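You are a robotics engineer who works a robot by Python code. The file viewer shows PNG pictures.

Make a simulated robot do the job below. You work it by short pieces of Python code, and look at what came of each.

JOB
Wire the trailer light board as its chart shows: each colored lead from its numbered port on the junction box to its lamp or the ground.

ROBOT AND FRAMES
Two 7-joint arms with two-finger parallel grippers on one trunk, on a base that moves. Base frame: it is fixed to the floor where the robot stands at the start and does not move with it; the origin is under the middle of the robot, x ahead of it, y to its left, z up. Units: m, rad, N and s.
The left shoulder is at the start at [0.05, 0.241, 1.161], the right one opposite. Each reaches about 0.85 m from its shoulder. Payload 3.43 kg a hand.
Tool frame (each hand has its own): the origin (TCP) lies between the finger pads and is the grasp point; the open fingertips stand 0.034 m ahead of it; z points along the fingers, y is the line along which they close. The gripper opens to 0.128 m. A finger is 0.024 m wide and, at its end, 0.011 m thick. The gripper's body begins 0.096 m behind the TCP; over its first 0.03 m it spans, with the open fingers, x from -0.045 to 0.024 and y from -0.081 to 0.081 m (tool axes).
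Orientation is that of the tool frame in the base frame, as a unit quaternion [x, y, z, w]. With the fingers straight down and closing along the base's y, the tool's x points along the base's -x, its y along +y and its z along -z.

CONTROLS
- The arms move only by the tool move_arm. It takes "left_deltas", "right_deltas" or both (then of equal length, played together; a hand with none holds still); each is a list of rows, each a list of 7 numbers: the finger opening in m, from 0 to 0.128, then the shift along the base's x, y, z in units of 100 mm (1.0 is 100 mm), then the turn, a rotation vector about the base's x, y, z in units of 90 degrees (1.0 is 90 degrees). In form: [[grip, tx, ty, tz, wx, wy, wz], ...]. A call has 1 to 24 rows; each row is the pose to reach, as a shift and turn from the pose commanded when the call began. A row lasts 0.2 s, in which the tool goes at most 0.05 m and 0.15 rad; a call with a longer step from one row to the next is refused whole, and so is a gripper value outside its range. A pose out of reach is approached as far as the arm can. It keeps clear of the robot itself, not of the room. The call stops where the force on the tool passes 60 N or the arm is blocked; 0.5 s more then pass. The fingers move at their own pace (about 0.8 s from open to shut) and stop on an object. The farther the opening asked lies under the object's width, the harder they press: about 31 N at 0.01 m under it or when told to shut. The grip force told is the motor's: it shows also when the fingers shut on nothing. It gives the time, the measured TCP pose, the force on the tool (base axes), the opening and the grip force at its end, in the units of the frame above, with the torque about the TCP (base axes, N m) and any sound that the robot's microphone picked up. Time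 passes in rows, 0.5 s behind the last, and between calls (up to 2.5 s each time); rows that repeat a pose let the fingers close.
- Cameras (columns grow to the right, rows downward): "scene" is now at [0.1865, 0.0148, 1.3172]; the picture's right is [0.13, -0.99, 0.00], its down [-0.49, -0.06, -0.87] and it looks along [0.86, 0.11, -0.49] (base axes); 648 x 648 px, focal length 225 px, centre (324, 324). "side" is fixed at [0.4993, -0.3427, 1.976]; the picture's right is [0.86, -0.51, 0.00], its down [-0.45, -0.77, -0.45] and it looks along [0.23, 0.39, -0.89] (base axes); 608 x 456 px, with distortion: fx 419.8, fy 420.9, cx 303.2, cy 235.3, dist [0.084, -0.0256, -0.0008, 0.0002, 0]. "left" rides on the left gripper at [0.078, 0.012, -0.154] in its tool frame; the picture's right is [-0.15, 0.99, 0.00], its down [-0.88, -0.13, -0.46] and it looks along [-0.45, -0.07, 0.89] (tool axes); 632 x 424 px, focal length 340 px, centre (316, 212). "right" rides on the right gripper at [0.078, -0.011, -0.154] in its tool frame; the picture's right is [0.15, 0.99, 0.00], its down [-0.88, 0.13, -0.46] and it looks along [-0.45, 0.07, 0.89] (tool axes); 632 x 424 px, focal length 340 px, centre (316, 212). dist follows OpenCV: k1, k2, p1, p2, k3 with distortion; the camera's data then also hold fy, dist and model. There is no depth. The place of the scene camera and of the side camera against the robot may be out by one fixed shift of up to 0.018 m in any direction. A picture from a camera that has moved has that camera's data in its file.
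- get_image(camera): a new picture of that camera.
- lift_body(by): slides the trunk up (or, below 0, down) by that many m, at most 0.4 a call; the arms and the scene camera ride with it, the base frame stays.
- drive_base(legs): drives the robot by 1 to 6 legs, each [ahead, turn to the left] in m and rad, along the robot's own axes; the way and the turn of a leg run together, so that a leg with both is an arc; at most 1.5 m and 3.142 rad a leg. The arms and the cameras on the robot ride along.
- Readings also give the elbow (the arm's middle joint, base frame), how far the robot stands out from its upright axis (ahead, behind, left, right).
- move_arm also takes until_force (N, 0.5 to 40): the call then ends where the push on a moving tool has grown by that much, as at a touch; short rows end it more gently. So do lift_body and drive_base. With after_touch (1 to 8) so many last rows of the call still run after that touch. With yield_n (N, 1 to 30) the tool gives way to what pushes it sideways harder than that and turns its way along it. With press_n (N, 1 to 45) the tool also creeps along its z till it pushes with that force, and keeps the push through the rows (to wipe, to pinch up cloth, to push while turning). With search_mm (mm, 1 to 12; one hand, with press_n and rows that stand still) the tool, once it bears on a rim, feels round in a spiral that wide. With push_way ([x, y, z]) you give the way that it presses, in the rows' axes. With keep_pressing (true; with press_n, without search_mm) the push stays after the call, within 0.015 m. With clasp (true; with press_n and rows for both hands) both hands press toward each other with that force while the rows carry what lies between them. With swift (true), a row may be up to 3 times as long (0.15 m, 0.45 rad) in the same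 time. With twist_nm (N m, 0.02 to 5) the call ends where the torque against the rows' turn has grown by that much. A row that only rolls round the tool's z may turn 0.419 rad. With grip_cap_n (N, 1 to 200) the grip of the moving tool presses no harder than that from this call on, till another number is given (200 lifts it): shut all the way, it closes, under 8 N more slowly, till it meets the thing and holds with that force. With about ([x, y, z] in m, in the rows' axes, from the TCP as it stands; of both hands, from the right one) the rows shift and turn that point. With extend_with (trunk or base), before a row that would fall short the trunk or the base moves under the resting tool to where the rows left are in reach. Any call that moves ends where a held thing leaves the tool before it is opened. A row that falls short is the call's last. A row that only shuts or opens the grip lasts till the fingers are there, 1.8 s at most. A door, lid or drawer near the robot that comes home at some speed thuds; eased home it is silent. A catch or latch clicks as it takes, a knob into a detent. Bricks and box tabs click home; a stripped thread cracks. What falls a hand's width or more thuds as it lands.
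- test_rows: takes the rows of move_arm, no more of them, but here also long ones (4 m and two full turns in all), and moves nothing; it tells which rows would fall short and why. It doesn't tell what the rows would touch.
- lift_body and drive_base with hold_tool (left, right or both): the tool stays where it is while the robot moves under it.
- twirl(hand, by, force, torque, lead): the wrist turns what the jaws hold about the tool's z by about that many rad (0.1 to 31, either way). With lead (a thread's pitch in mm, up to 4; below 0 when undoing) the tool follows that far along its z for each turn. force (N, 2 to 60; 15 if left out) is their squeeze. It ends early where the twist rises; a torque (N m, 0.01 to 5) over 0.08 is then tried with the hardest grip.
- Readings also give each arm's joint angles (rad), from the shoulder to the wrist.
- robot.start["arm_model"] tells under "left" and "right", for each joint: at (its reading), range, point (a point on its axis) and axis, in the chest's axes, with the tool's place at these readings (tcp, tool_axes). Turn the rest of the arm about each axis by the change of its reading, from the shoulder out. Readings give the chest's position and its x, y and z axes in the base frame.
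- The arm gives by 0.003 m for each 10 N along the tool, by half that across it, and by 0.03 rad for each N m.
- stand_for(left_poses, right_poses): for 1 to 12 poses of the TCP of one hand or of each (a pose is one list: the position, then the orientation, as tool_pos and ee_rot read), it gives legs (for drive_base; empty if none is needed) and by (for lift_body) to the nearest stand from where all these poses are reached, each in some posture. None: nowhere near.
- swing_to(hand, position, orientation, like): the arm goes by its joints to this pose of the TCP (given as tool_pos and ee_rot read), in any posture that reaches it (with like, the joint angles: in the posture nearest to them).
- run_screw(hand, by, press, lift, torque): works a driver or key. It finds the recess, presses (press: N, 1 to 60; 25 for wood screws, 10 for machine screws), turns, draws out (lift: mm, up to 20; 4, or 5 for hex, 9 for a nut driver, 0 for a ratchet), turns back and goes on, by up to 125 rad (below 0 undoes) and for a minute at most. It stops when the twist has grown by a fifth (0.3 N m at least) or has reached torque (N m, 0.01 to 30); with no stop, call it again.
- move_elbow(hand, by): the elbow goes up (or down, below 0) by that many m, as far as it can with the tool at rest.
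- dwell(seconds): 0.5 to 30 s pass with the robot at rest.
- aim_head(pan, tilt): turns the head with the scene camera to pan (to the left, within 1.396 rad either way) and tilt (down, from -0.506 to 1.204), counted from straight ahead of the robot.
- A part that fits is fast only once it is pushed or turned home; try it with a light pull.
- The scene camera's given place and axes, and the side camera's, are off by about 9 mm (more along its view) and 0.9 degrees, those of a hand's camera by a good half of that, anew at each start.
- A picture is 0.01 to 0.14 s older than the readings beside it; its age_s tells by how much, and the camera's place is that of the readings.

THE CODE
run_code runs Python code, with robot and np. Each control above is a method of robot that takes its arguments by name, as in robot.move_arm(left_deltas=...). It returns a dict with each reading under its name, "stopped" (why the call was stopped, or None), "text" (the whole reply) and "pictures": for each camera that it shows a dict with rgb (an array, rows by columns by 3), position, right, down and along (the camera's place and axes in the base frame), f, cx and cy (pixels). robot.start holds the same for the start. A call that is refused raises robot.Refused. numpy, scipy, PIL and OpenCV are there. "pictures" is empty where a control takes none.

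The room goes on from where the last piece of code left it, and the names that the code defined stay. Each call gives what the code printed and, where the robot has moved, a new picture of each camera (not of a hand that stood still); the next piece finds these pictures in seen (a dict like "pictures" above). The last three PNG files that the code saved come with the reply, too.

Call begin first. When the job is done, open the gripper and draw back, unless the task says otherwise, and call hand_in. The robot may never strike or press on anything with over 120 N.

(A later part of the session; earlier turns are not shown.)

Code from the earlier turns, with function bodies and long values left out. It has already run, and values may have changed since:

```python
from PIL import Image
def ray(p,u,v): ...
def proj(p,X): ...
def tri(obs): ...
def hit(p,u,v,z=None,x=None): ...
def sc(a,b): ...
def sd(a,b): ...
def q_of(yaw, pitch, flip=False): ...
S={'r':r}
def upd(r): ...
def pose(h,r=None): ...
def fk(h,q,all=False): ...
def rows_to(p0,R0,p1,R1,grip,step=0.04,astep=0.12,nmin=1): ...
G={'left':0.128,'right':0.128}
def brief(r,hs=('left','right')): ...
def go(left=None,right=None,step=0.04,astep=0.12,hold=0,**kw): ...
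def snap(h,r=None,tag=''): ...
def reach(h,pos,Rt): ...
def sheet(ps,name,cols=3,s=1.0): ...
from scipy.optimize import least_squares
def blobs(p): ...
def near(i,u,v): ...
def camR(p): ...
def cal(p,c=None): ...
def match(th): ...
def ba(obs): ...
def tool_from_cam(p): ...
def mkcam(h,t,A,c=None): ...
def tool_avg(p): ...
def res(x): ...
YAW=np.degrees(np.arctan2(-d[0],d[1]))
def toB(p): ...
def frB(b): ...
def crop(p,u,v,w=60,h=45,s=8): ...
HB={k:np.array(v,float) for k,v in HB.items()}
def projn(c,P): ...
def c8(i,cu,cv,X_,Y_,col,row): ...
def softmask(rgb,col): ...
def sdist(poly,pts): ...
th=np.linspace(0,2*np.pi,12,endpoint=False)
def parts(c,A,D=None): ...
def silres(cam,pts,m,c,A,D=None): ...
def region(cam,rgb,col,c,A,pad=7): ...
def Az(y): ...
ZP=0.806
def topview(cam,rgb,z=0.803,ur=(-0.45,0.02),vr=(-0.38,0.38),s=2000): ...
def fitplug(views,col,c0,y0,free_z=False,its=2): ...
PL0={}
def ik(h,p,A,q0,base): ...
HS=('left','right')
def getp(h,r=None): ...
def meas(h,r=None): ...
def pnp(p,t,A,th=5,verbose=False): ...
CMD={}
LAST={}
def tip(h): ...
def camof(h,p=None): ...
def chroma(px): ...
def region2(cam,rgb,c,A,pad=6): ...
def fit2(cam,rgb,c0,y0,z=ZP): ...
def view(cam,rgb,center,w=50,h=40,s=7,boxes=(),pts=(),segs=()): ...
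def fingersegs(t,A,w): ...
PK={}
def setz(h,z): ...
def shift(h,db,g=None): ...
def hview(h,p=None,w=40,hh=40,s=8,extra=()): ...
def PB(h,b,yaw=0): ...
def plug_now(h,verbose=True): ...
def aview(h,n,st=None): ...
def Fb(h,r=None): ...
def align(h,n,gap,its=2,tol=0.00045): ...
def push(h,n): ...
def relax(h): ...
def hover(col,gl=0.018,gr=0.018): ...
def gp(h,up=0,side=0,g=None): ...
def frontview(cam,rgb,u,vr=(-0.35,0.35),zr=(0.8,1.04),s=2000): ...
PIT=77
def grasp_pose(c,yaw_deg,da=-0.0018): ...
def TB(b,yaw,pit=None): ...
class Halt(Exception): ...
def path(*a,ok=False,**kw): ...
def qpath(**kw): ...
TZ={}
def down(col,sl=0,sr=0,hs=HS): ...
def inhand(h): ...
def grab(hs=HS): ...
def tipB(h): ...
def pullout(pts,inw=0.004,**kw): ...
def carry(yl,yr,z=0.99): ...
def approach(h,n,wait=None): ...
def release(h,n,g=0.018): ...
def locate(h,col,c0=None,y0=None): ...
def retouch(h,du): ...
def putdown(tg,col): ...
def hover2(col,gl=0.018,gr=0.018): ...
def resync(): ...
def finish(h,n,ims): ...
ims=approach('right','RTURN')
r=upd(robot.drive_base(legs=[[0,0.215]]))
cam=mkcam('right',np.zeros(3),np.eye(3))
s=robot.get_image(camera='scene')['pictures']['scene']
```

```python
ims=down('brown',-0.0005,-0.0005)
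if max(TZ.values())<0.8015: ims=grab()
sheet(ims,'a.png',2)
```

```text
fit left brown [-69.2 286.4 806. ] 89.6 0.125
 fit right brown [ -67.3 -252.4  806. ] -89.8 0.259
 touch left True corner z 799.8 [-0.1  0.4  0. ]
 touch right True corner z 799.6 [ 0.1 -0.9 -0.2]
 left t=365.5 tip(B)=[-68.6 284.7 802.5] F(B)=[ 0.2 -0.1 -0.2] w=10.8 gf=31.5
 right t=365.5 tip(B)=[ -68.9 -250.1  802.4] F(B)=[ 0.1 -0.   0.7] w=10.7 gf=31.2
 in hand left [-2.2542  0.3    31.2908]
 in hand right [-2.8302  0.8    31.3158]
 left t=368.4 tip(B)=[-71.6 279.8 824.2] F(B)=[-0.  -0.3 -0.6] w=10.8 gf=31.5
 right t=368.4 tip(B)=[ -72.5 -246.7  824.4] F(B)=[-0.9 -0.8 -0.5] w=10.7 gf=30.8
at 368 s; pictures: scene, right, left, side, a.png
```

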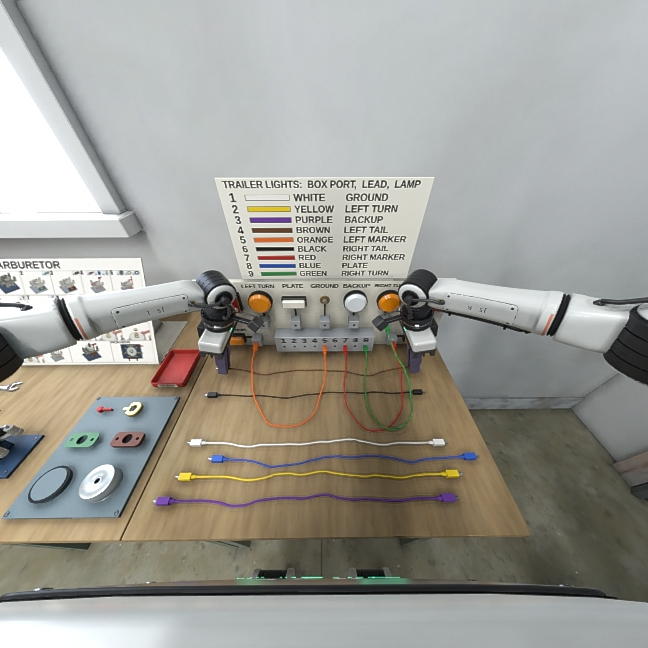

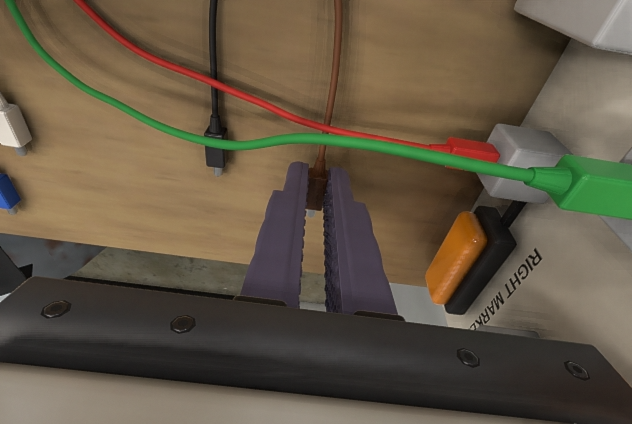

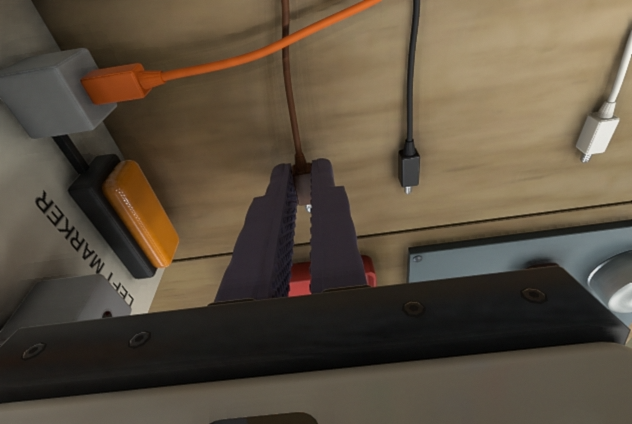

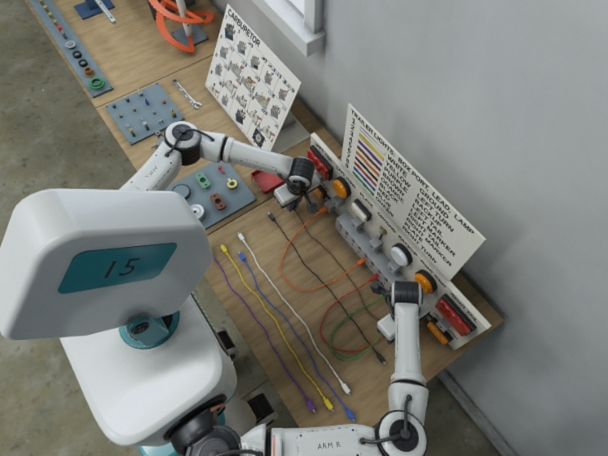

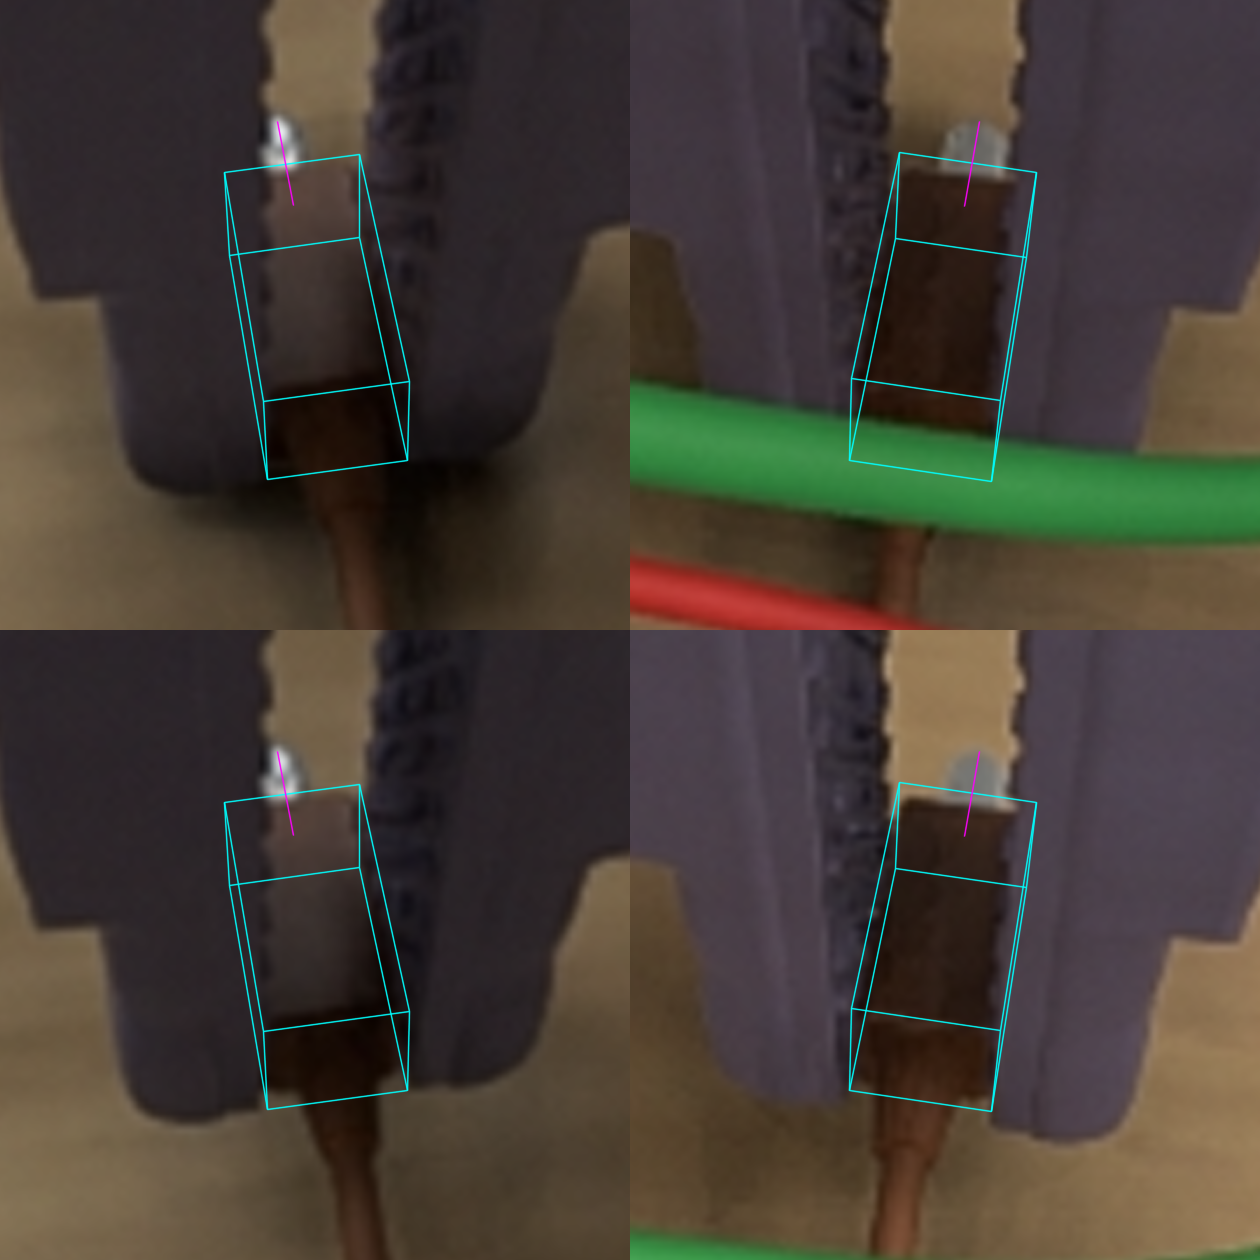

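```python
path(left=[shift('left',[-0.012,-0.02,0.006])],right=[shift('right',[-0.012,-0.021,0.006])],step=0.006,hold=0,quiet=True,until_force=6)
r=pullout([(-0.105,0.848),(-0.135,0.872),(-0.22,0.89),(-0.29,0.90)],-0.0003)
```

```text
left t=379.7 tip(B)=[-289.5  262.2  899.5] F(B)=[-0.1 -0.8 -0.4] w=10.8 gf=31.4
 right t=379.7 tip(B)=[-289.8 -268.   900. ] F(B)=[-1.   0.5  0.5] w=10.7 gf=31.1
at 380 s; pictures: scene, right, left, side
```

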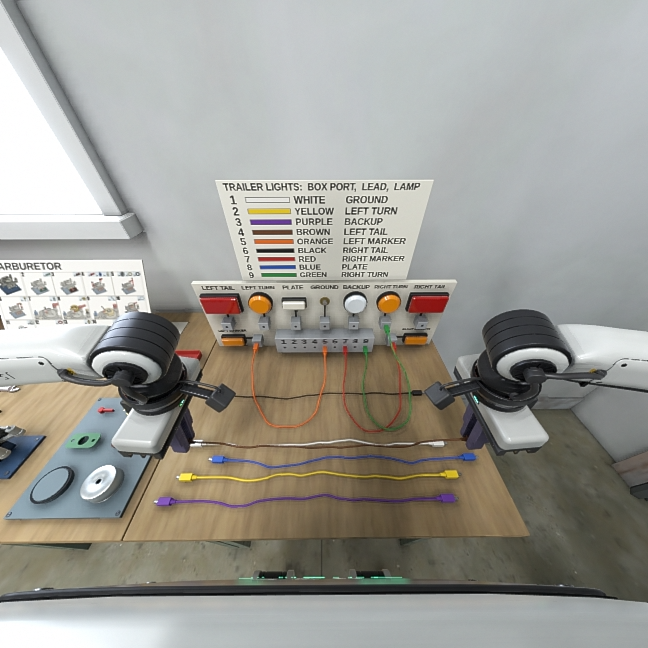

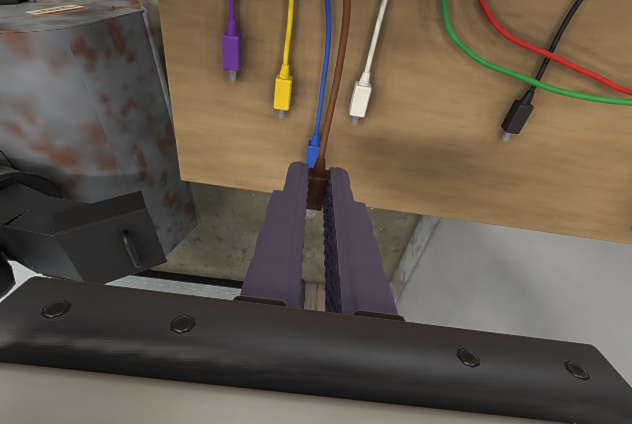

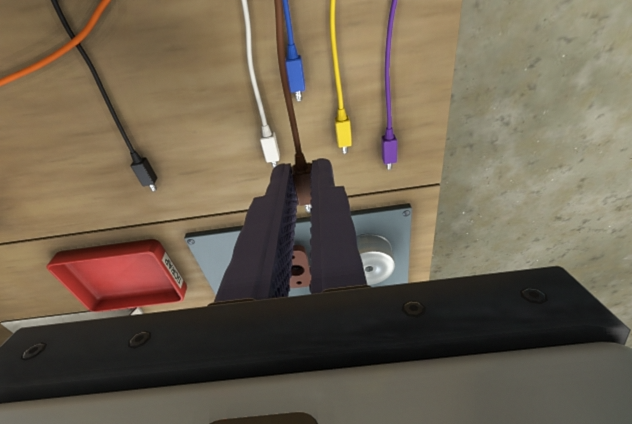

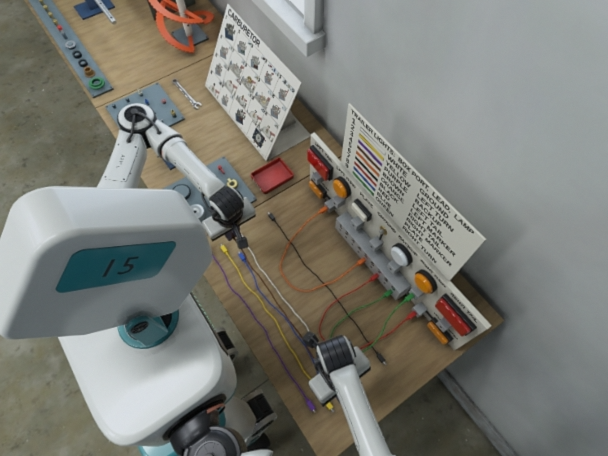

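```python
print(S['r']['chest position'])
carry(0.27,0.01)
print(reach('right',*PB('right',HB['4']+[0.008,0,0])))
sheet(approach('right','4',[-0.045,0.262,0.94]),'a.png',2)
print(S['r']['chest position'])
```

```text
[0.298, -0.0373, 1.1826]
 left t=383.9 tip(B)=[-124.1  269.9  986. ] F(B)=[-0.1 -0.8  0.1] w=10.8 gf=30.7
 right t=383.9 tip(B)=[-123.5    9.1  985.9] F(B)=[ 1.1 -1.4  0.1] w=10.7 gf=31.2
every row is in reach
 right t=387.4 tip(B)=[-35.4  28.9 836. ] F(B)=[ 0.1 -0.2  0.2] w=10.7 gf=31.0
  align 4 err mm [ 4.76  1.27 -1.36] axis [1.    0.001 0.002] 5
  align 4 err mm [ 0.3  -0.13  0.97] axis [1.    0.002 0.001] 5
  align 4 err mm [ 0.27 -0.39 -0.08] axis [1.    0.001 0.002] 3
[0.2984, -0.0381, 1.1828]
at 389 s; pictures: scene, right, left, side, a.png
```

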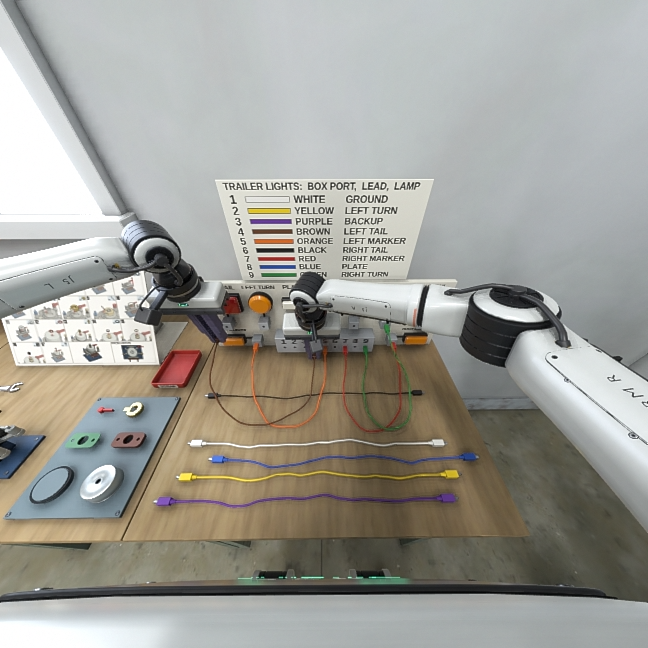

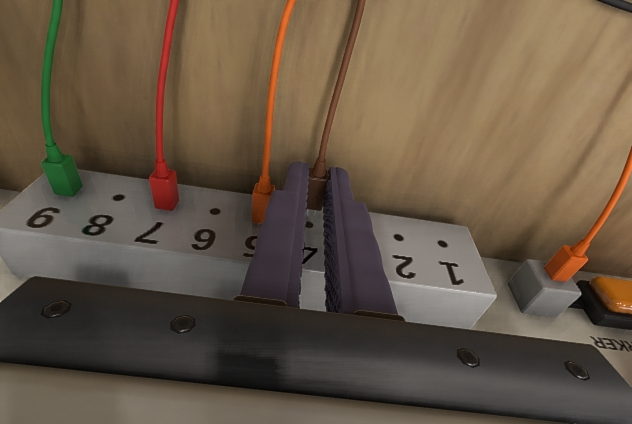

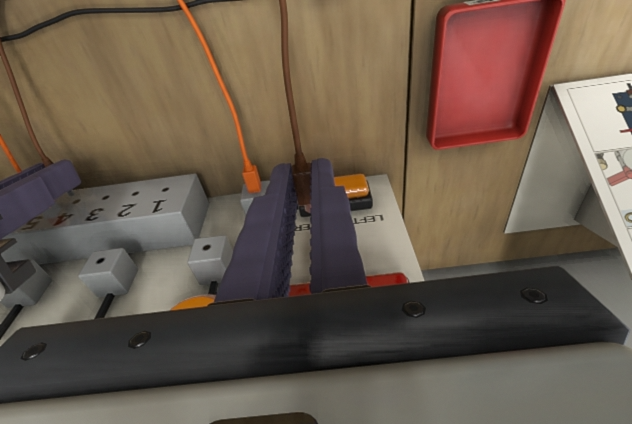

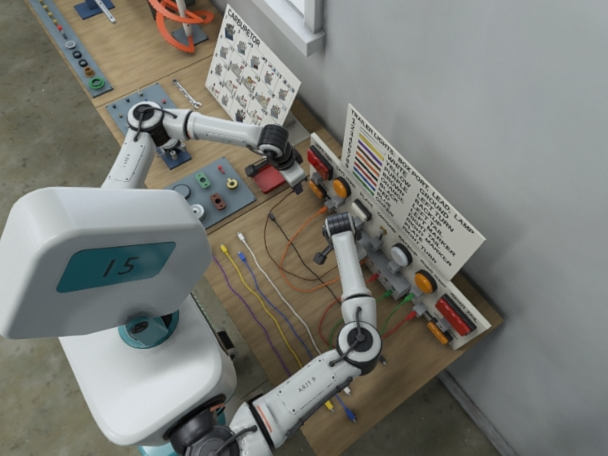

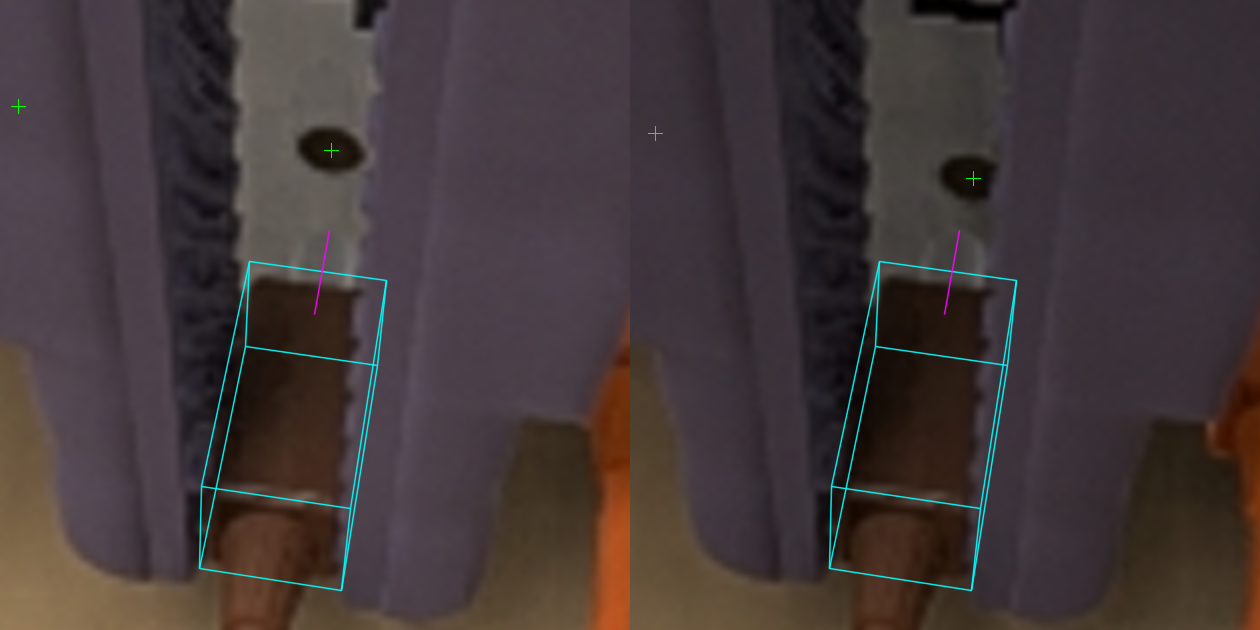

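```python
ims=[]; finish('right','4',ims)
path(right=[TB([-0.09,0.0,0.97],0),TB([-0.13,-0.15,1.0],0)])
ims+=approach('left','LTAIL'); sheet(ims,'a.png',2)
```

```text
[">> ['heard: snap']"]
    ([-11.7, 0.2, -0.3], [0.1, 0.1, -0.1])
    ([-10.0, -0.1, -0.4], [0.2, -0.2, -0.1])
    ([-8.5, 0.0, 0.4], [-1.1, 0.0, 0.8])
    ([-7.3, -0.1, 0.5], [-2.7, -0.4, 0.5])
    ([-5.9, 0.0, 0.5], [-4.8, -1.3, 0.6])
    ([-5.0, 0.0, 0.5], [-7.0, -1.8, 2.4])
    ([-4.8, 0.0, 0.5], [-7.2, -1.7, 1.3])
    ([-3.6, -0.0, 0.5], [-10.7, -2.4, 3.8])
    ([-0.4, 0.1, 0.4], [-8.1, -2.2, 2.6])
    ([0.3, 0.0, 0.4], [-10.0, -3.4, 1.9])
    ([0.3, 0.0, 0.4], [-14.3, -4.4, 1.9])
snap True
  pull test [-0.6 -0.3 -0.5] [ 3.6  0.8 -1.3] moved [-0. -0. -0.]
 right t=406.5 tip(B)=[-54.5  29.  896. ] F(B)=[ 0.5  0.3 -0.4] w=17.9 gf=0.0
 right t=408.9 tip(B)=[-130.4 -149.7 1000.5] F(B)=[-0.5  0.4 -1.1] w=17.9 gf=0.0
 left t=411.2 tip(B)=[-23.8 274.7 908.2] F(B)=[ 0.2 -0.  -0.5] w=10.8 gf=30.7
  align LTAIL err mm [ 6.23  0.62 -0.04] axis [1.    0.001 0.002] 5
  align LTAIL err mm [-0.29 -0.41  0.07] axis [1.    0.002 0.002] 5
at 412 s; pictures: scene, right, left, side, a.png
```

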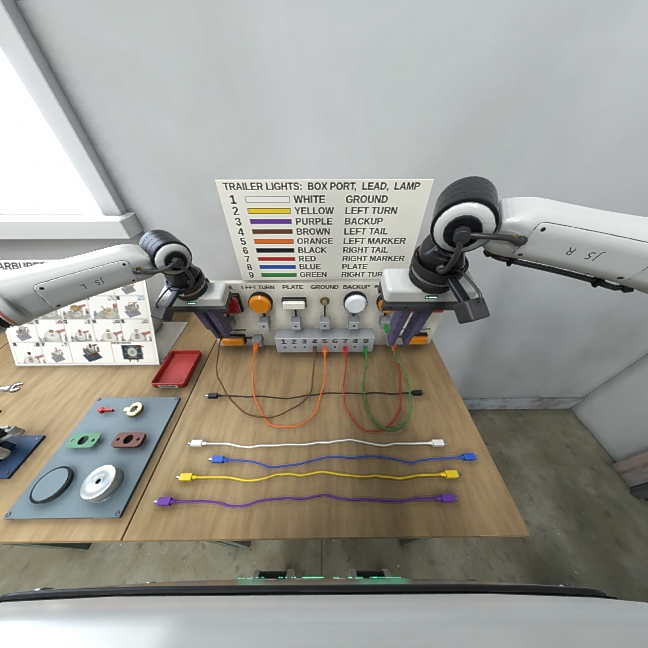

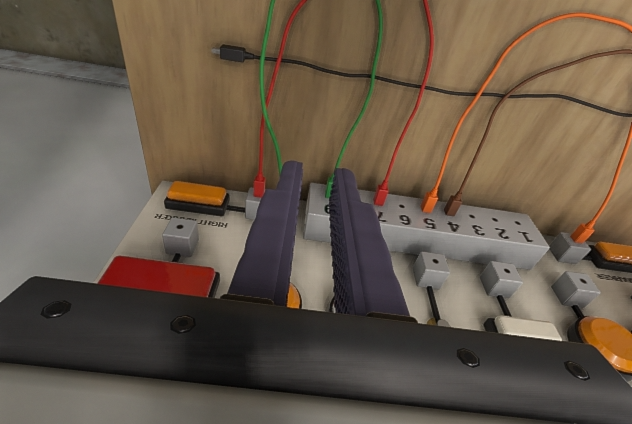

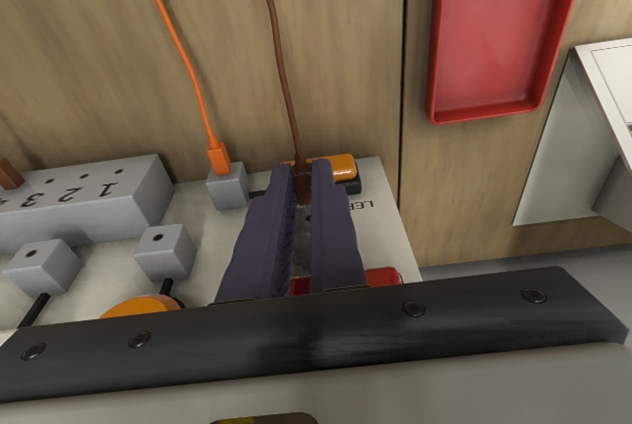

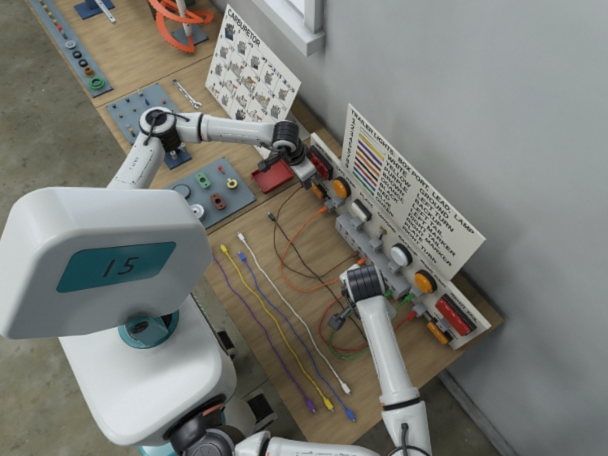

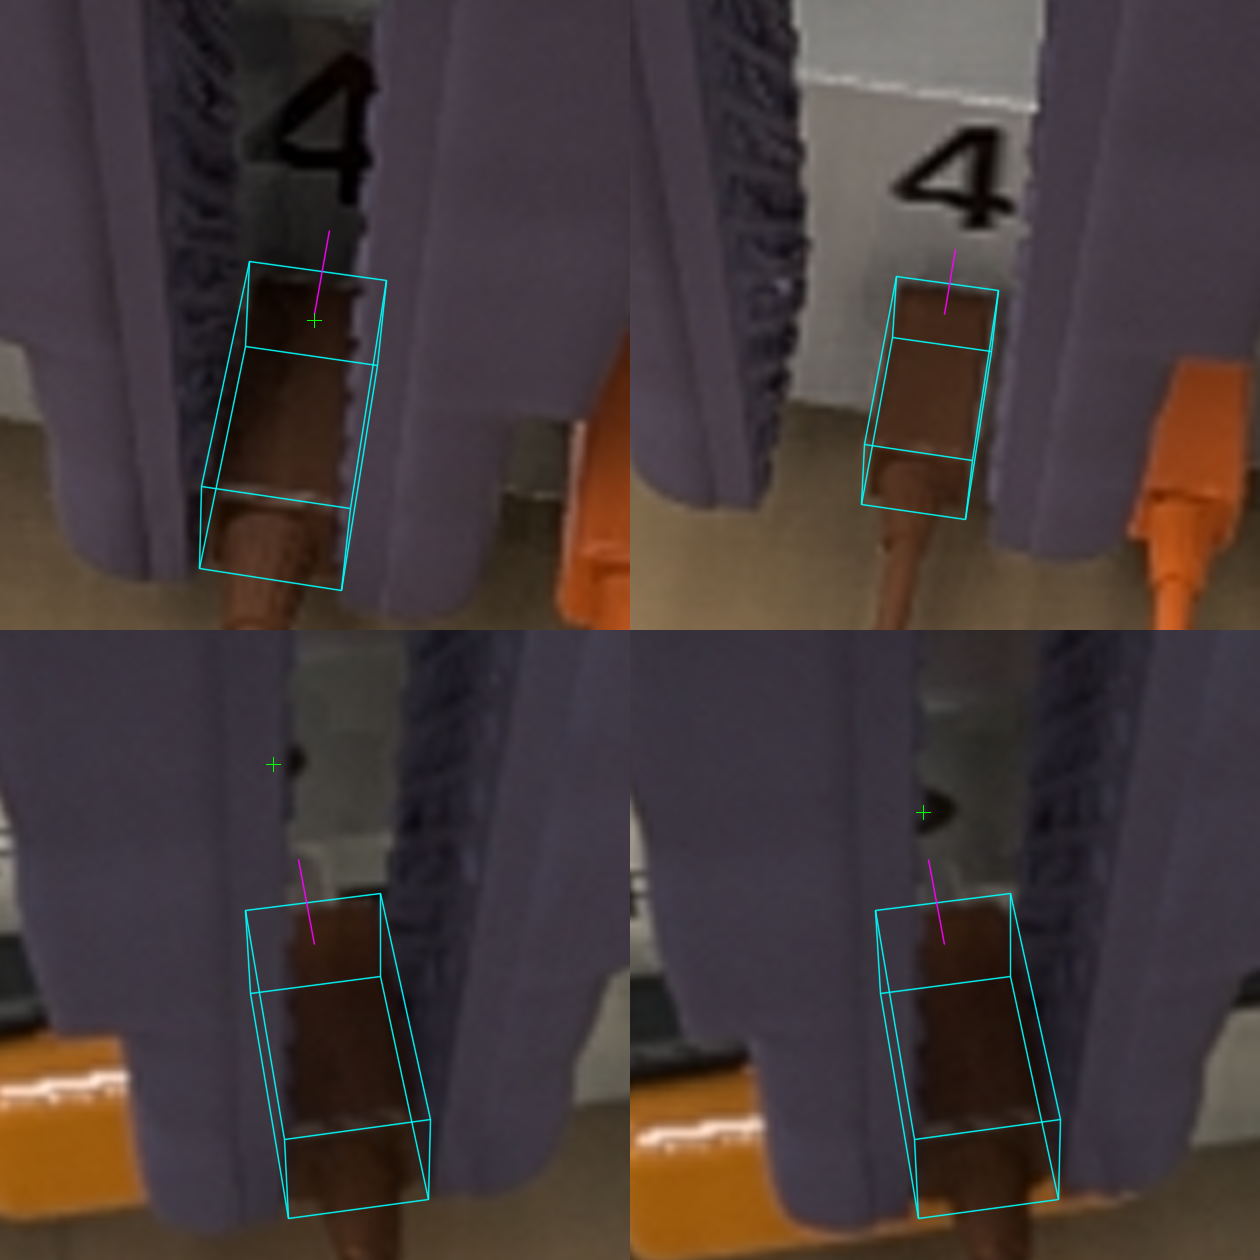

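```python
ims=[]; finish('left','LTAIL',ims)
PL0['black','L']=(frB([-0.1393,0.296,ZP]),np.radians(YAW+90)); PL0['black','R']=(frB([-0.135,-0.2445,ZP]),np.radians(YAW-86))
path(left=[TB([-0.12,0.29,1.0],0),TB([-0.15,0.30,0.98],45),TB([-0.14,0.305,0.92],90)],right=[TB([-0.14,-0.22,1.0],0),TB([-0.15,-0.25,0.98],-45),TB([-0.136,-0.255,0.92],-88)],hold=2)
```

```text
[">> ['heard: snap']"]
    ([-11.8, 0.4, -0.3], [0.2, -0.1, -0.3])
    ([-10.2, 0.6, -0.4], [-0.1, 0.3, -0.1])
    ([-8.6, -0.1, -0.3], [-1.4, -2.2, 0.0])
    ([-7.2, -0.1, -0.2], [-2.7, -2.1, 0.1])
    ([-5.8, -0.3, -0.4], [-4.3, -1.5, 0.4])
    ([-5.1, -0.2, -0.1], [-7.7, -0.8, 1.1])
    ([-3.8, -0.3, -0.3], [-9.6, -1.1, 1.1])
    ([-1.2, -0.2, -0.2], [-8.4, -0.8, 2.2])
    ([0.2, -0.2, -0.3], [-9.4, -1.9, 1.0])
    ([0.2, -0.2, -0.3], [-12.7, -1.3, 1.6])
snap True
  pull test [-0.1 -0.4 -0.1] [ 4.  -0.8 -1.1] moved [ 0.  -0.  -0.1]
 left t=428.5 tip(B)=[-39.6 275.5 967.3] F(B)=[ 0.5 -0.2 -0.2] w=18.0 gf=0.1
 left t=432.9 tip(B)=[-140.3  304.6  921.2] F(B)=[ 0.2 -0.5  0.1] w=18.0 gf=0.0
 right t=432.9 tip(B)=[-136.4 -255.6  919.4] F(B)=[ 0.5 -0.  -0.4] w=17.9 gf=0.0
at 433 s; pictures: scene, right, left, side, a.png
```

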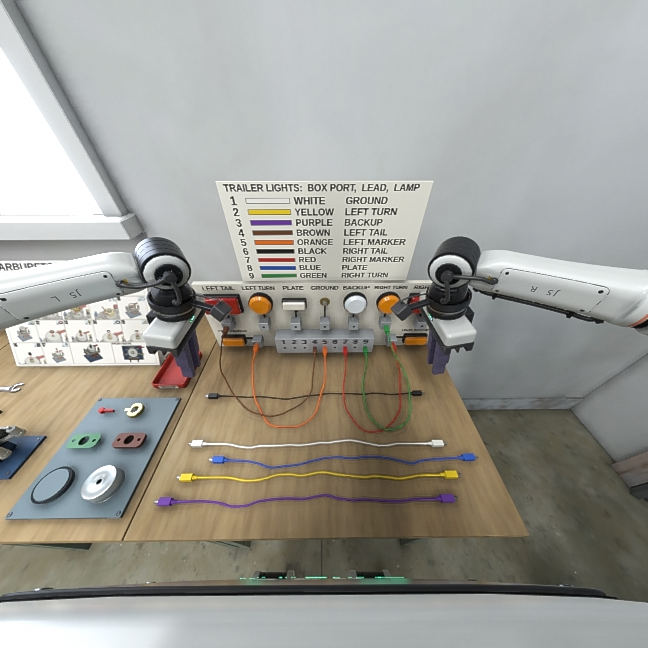

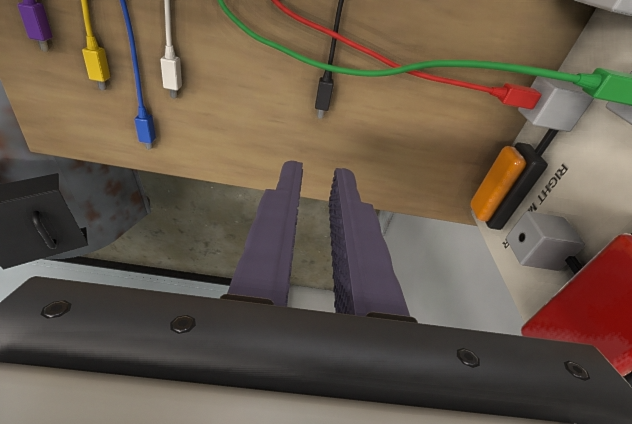

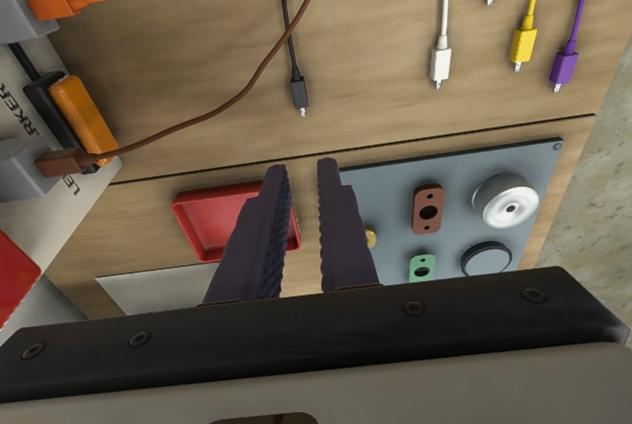

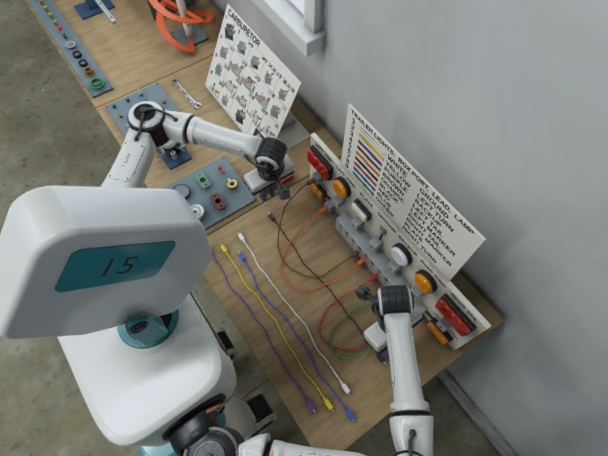

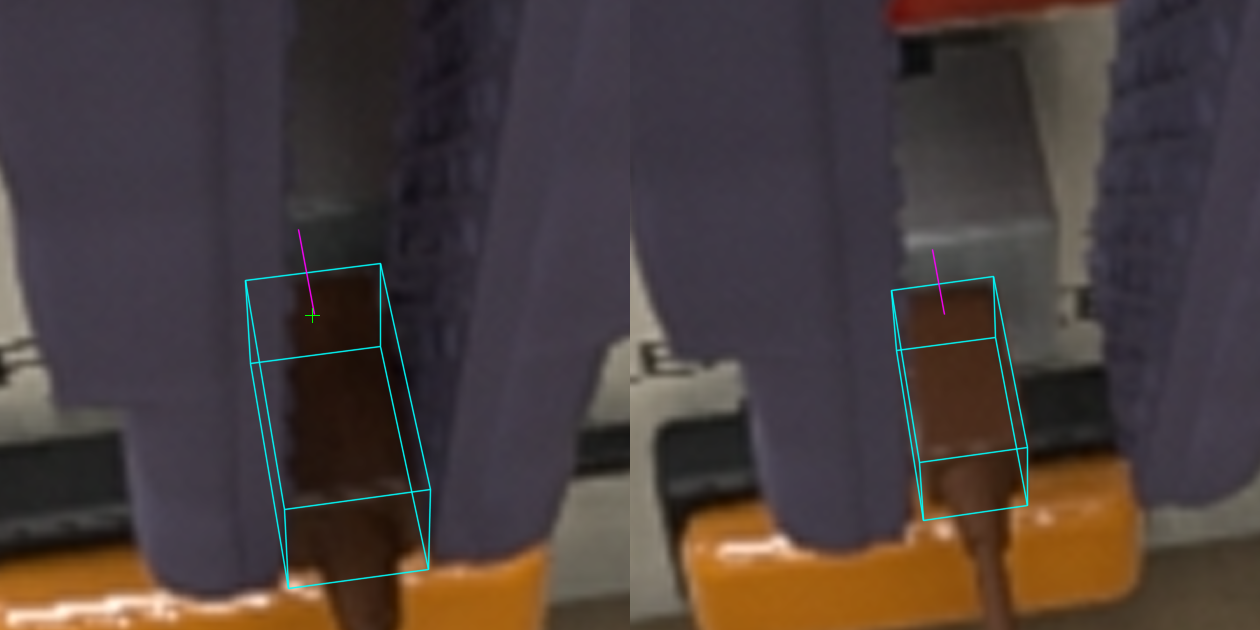

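```python
ims=[locate(h,'black') for h in HS]
W={}
for h in HS:
    c,y=PL0['black',h[0].upper()]; b=toB(c); yy=np.degrees(y)-YAW; W[h]=[TB(b+[0,0.004*np.sign(b[1]),0.036],yy)]
path(**W,step=0.01,hold=2)
ims+=[locate(h,'black') for h in HS]; sheet(ims,'a.png',2)
```

```text
fit left black [-140.   297.9  806. ] 89.3 0.201
 fit right black [-135.5 -246.5  806. ] -87.0 0.222
 left t=435.3 tip(B)=[-140.3  301.9  841.6] F(B)=[-0.5  0.   0.1] w=18.0 gf=0.0
 right t=435.3 tip(B)=[-134.2 -248.9  841.4] F(B)=[-0.7  0.6  0.7] w=17.9 gf=0.1
 fit left black [-140.1  300.   806. ] 87.9 0.26
 fit right black [-134.7 -242.6  806. ] -87.3 0.159
at 435 s; pictures: scene, right, left, side, a.png
```

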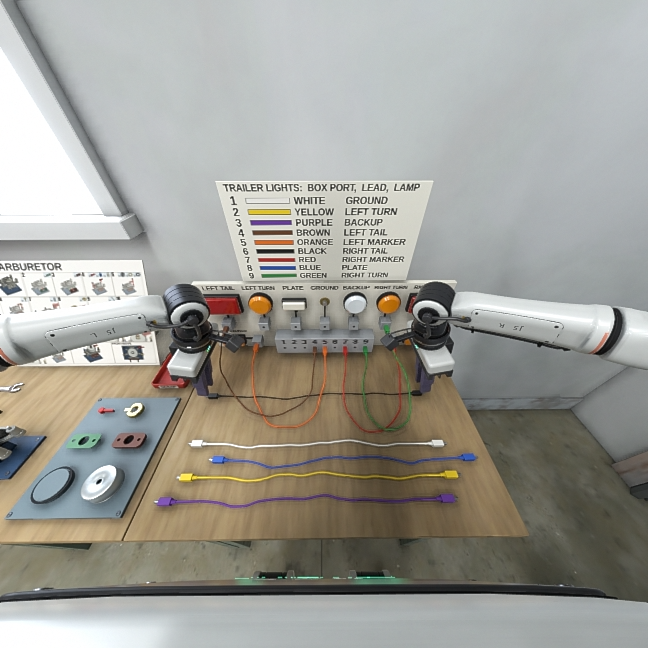

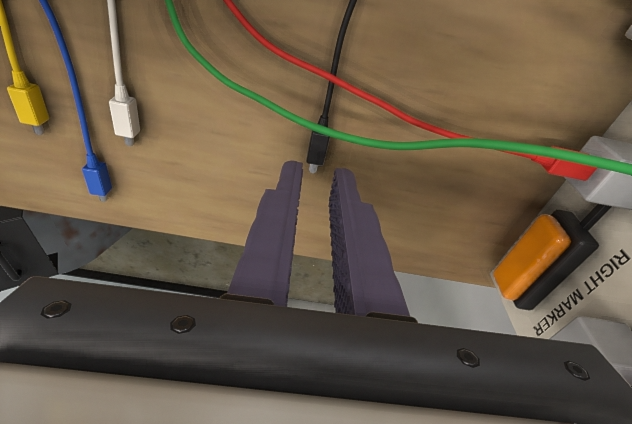

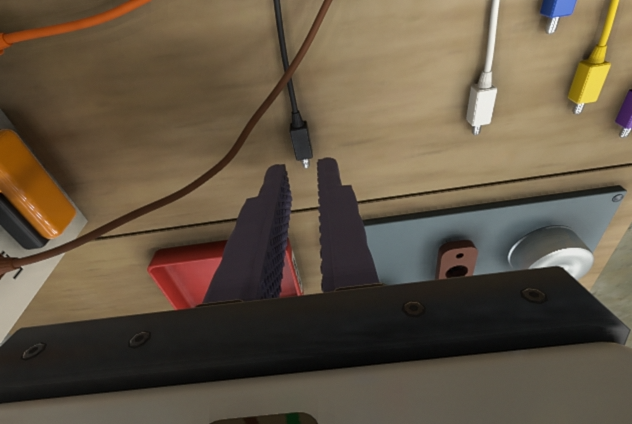

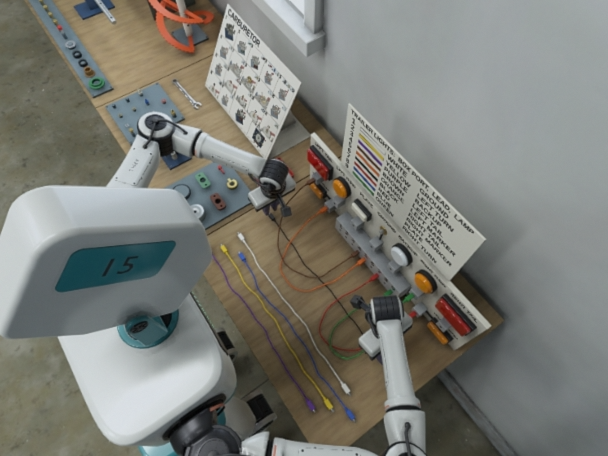

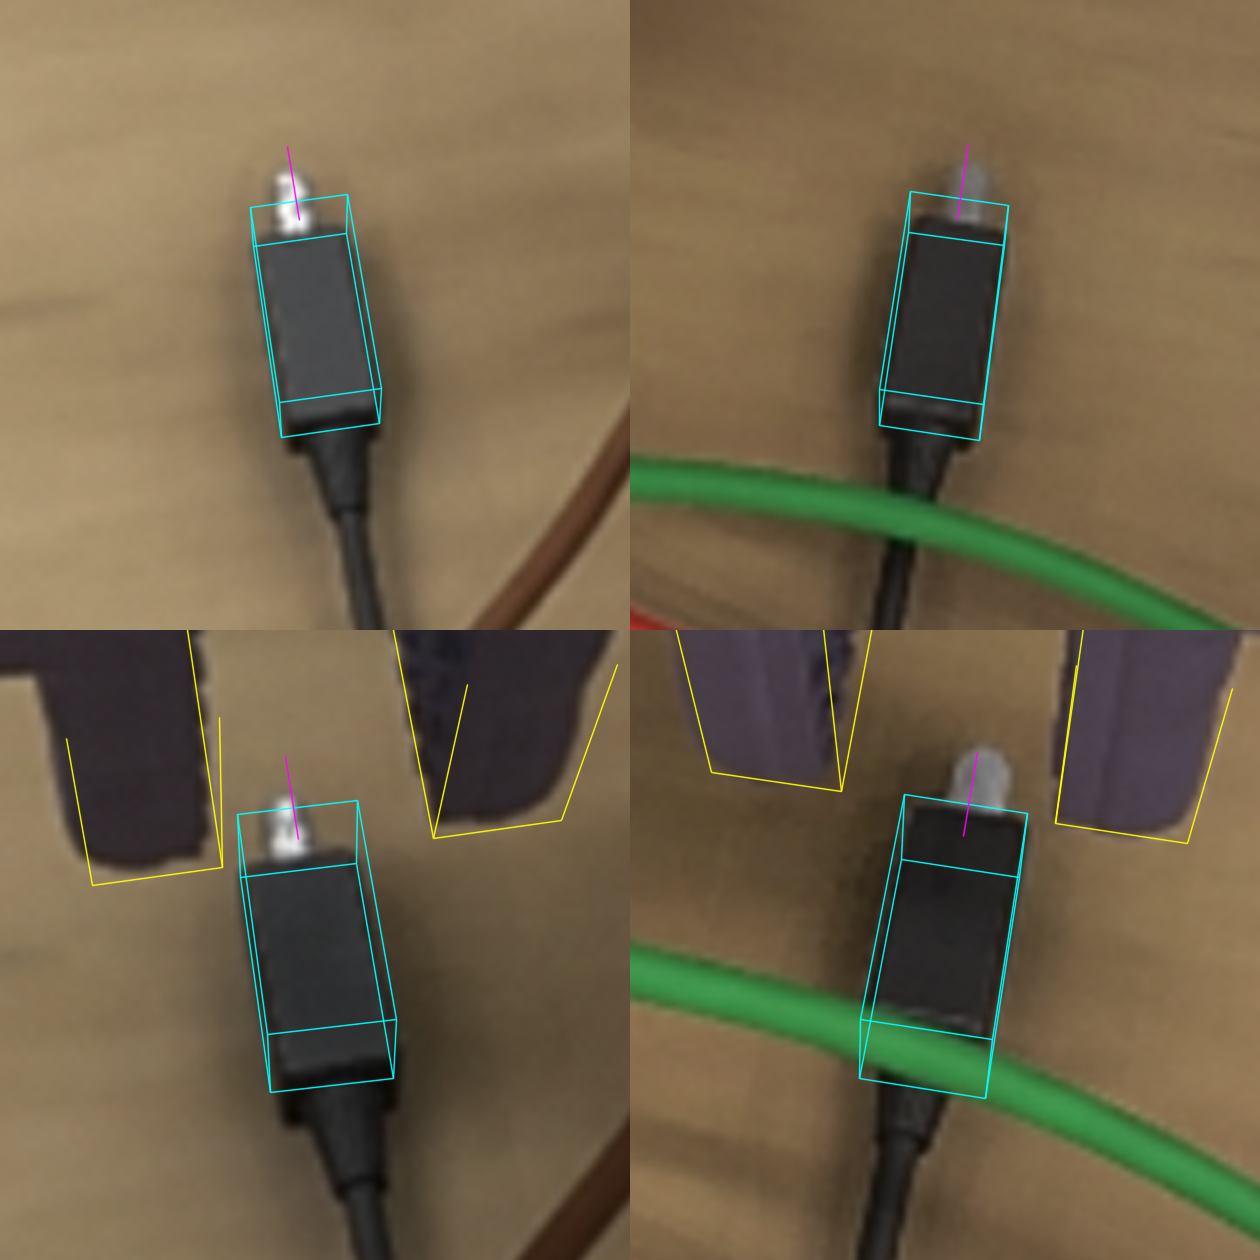

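```python
PINP=np.concatenate([np.c_[np.full(12,x_),r_*np.cos(th),r_*np.sin(th)] for x_,r_ in ((0.012,0.0025),(0.0195,0.0025),(0.0213,0.0018),(0.022,0.0006))])
def fit3(cam,rgb,c0,y0,z=ZP):
    x=np.r_[c0[0],c0[1],y0]
    for pad in (8,5,4):
        c=np.r_[x[:2],z]; A=Az(x[2]); box,cone=parts(c,A); pb=projn(cam,box); pp=projn(cam,c+PINP@A.T); al=np.r_[pb,pp]
        lo=np.maximum(np.floor(al.min(0)-pad-3).astype(int),0); hi=np.minimum(np.ceil(al.max(0)+pad+3).astype(int),[631,423])
        yy,xx=np.mgrid[lo[1]:hi[1],lo[0]:hi[0]]; pts=np.c_[xx.ravel(),yy.ravel()].astype(float); ch=chroma(rgb[lo[1]:hi[1],lo[0]:hi[0]].reshape(-1,3))
        sb=sdist(pb,pts); sa=np.minimum(sb,sdist(pp,pts)); sc_=sdist(projn(cam,cone),pts)
        cf=np.median(ch[sb<-3],0); cb=np.median(ch[(sa>3)&(sa<pad+3)&(sc_>3)],0); d=cf-cb
        t=(ch-cb)@d/(d@d); perp=np.linalg.norm(ch-cb-np.clip(t,-0.3,1.5)[:,None]*d,axis=1)
        k=(sa<pad)&(perp<0.2*np.linalg.norm(d)+0.008); m=np.clip((t[k]-0.45)*2+0.5,0,1); P_=pts[k]
        def f(x):
            c=np.r_[x[:2],z]; A=Az(x[2]); box,cone=parts(c,A)
            sd=np.minimum(np.minimum(sdist(projn(cam,box),P_),sdist(projn(cam,cone),P_)),sdist(projn(cam,c+PINP@A.T),P_))
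            return 1/(1+np.exp(np.clip(sd/0.45,-30,30)))-m
        s=least_squares(f,x,x_scale=[1e-3,1e-3,0.05]); x=s.x
    return np.r_[x[:2],z],x[2],np.sqrt((s.fun**2).mean())
def locate(h,col,c0=None,y0=None):
    p=LAST[h]; t,A=tool_avg(p); cam=mkcam(h,t,A); key=(col,h[0].upper())
    if c0 is None: c0,y0=PL0[key]
    c,y,e=(fit3 if col in('black','white') else fit2)(cam,p['rgb'],c0,y0); print(' fit',h,col,np.round(toB(c)*1000,1),round(np.degrees(y)-YAW,1),round(e,3))
    PK[h]=(c+(CMD[h][0]-t)*[1,1,0],y); PL0[key]=(c,y)
    return view(cam,p['rgb'],c,45,45,7,[(c,Az(y))],segs=fingersegs(t,A,G[h]))
PL0['black','L']=(frB([-0.1398,0.296,ZP]),np.radians(YAW+90))
sheet([locate(h,'black') for h in HS],'a.png',2)
```

```text
fit left black [-140.5  295.3  806. ] 89.3 0.242
 fit right black [-134.7 -242.9  806. ] -89.1 0.165
at 435 s; pictures: a.png
```

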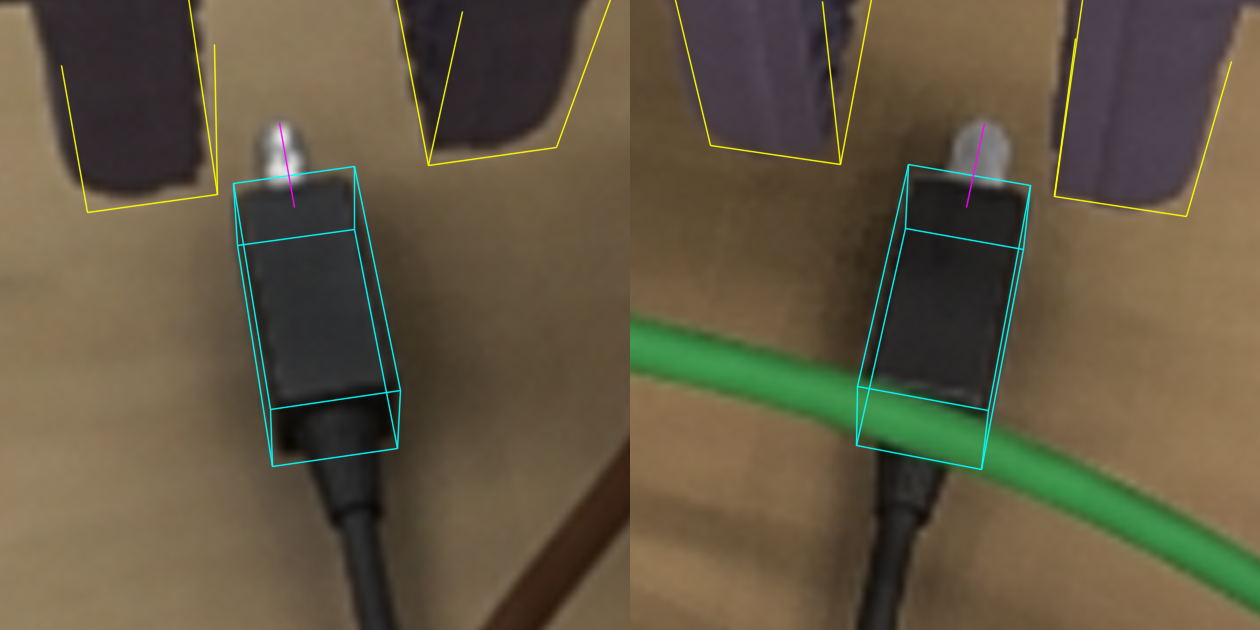

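```python
def down(col,sl=0,sr=0,hs=HS):
    sd_={'left':sl,'right':sr}
    path(**{h:[gp(h,0.023,sd_[h])] for h in hs},hold=2,quiet=True)
    if col not in('black','white','purple'):
        for h in hs: locate(h,col)
    path(**{h:[gp(h,0.006,sd_[h])] for h in hs},step=0.005,hold=1,until_force=4,quiet=True)
    ims=[]
    for h in hs:
        r=qpath(**{h:[gp(h,0.002,sd_[h])]},step=0.001,hold=0,until_force=3,ok=True)
        if not r['stopped']: r=qpath(**{h:[gp(h,-0.004,sd_[h])]},step=0.0005,hold=0,until_force=2.5,ok=True)
        TZ[h]=tip(h)[2]-0.012*np.cos(np.radians(PIT)); print(' touch',h,bool(r['stopped']),'corner z %.1f'%(TZ[h]*1000),np.round(Fb(h),1))
    for h in hs:
        p=LAST[h]; t,A=tool_avg(p); cam=mkcam(h,t,A); c,y=PK[h]; c=c-(CMD[h][0]-t)*[1,1,0]
        ims.append(view(cam,p['rgb'],c,45,45,7,[(c,Az(y))]))
    return ims
ims=down('black',0,0)
if max(TZ.values())<0.8015: ims=grab()
sheet(ims,'a.png',2)
```

```text
touch left True corner z 799.9 [-0.5  0.6  0.1]
 touch right True corner z 800.2 [-0.  -0.2  0.4]
 left t=445.5 tip(B)=[-141.4  293.4  802.7] F(B)=[-0.8 -0.1  0.2] w=11.0 gf=30.6
 right t=445.5 tip(B)=[-135.3 -241.3  802.9] F(B)=[-0.6  0.3 -1.5] w=10.8 gf=30.9
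 in hand left [-2.5414  0.3    31.368 ]
 in hand right [-3.0971  0.8    31.6098]
 left t=448.3 tip(B)=[-143.1  289.1  824.4] F(B)=[ 0.4 -0.4 -0.5] w=11.0 gf=31.0
 right t=448.3 tip(B)=[-139.7 -238.1  824.4] F(B)=[-0.8 -0.7  0.2] w=10.8 gf=31.5
at 448 s; pictures: scene, right, left, side, a.png
```

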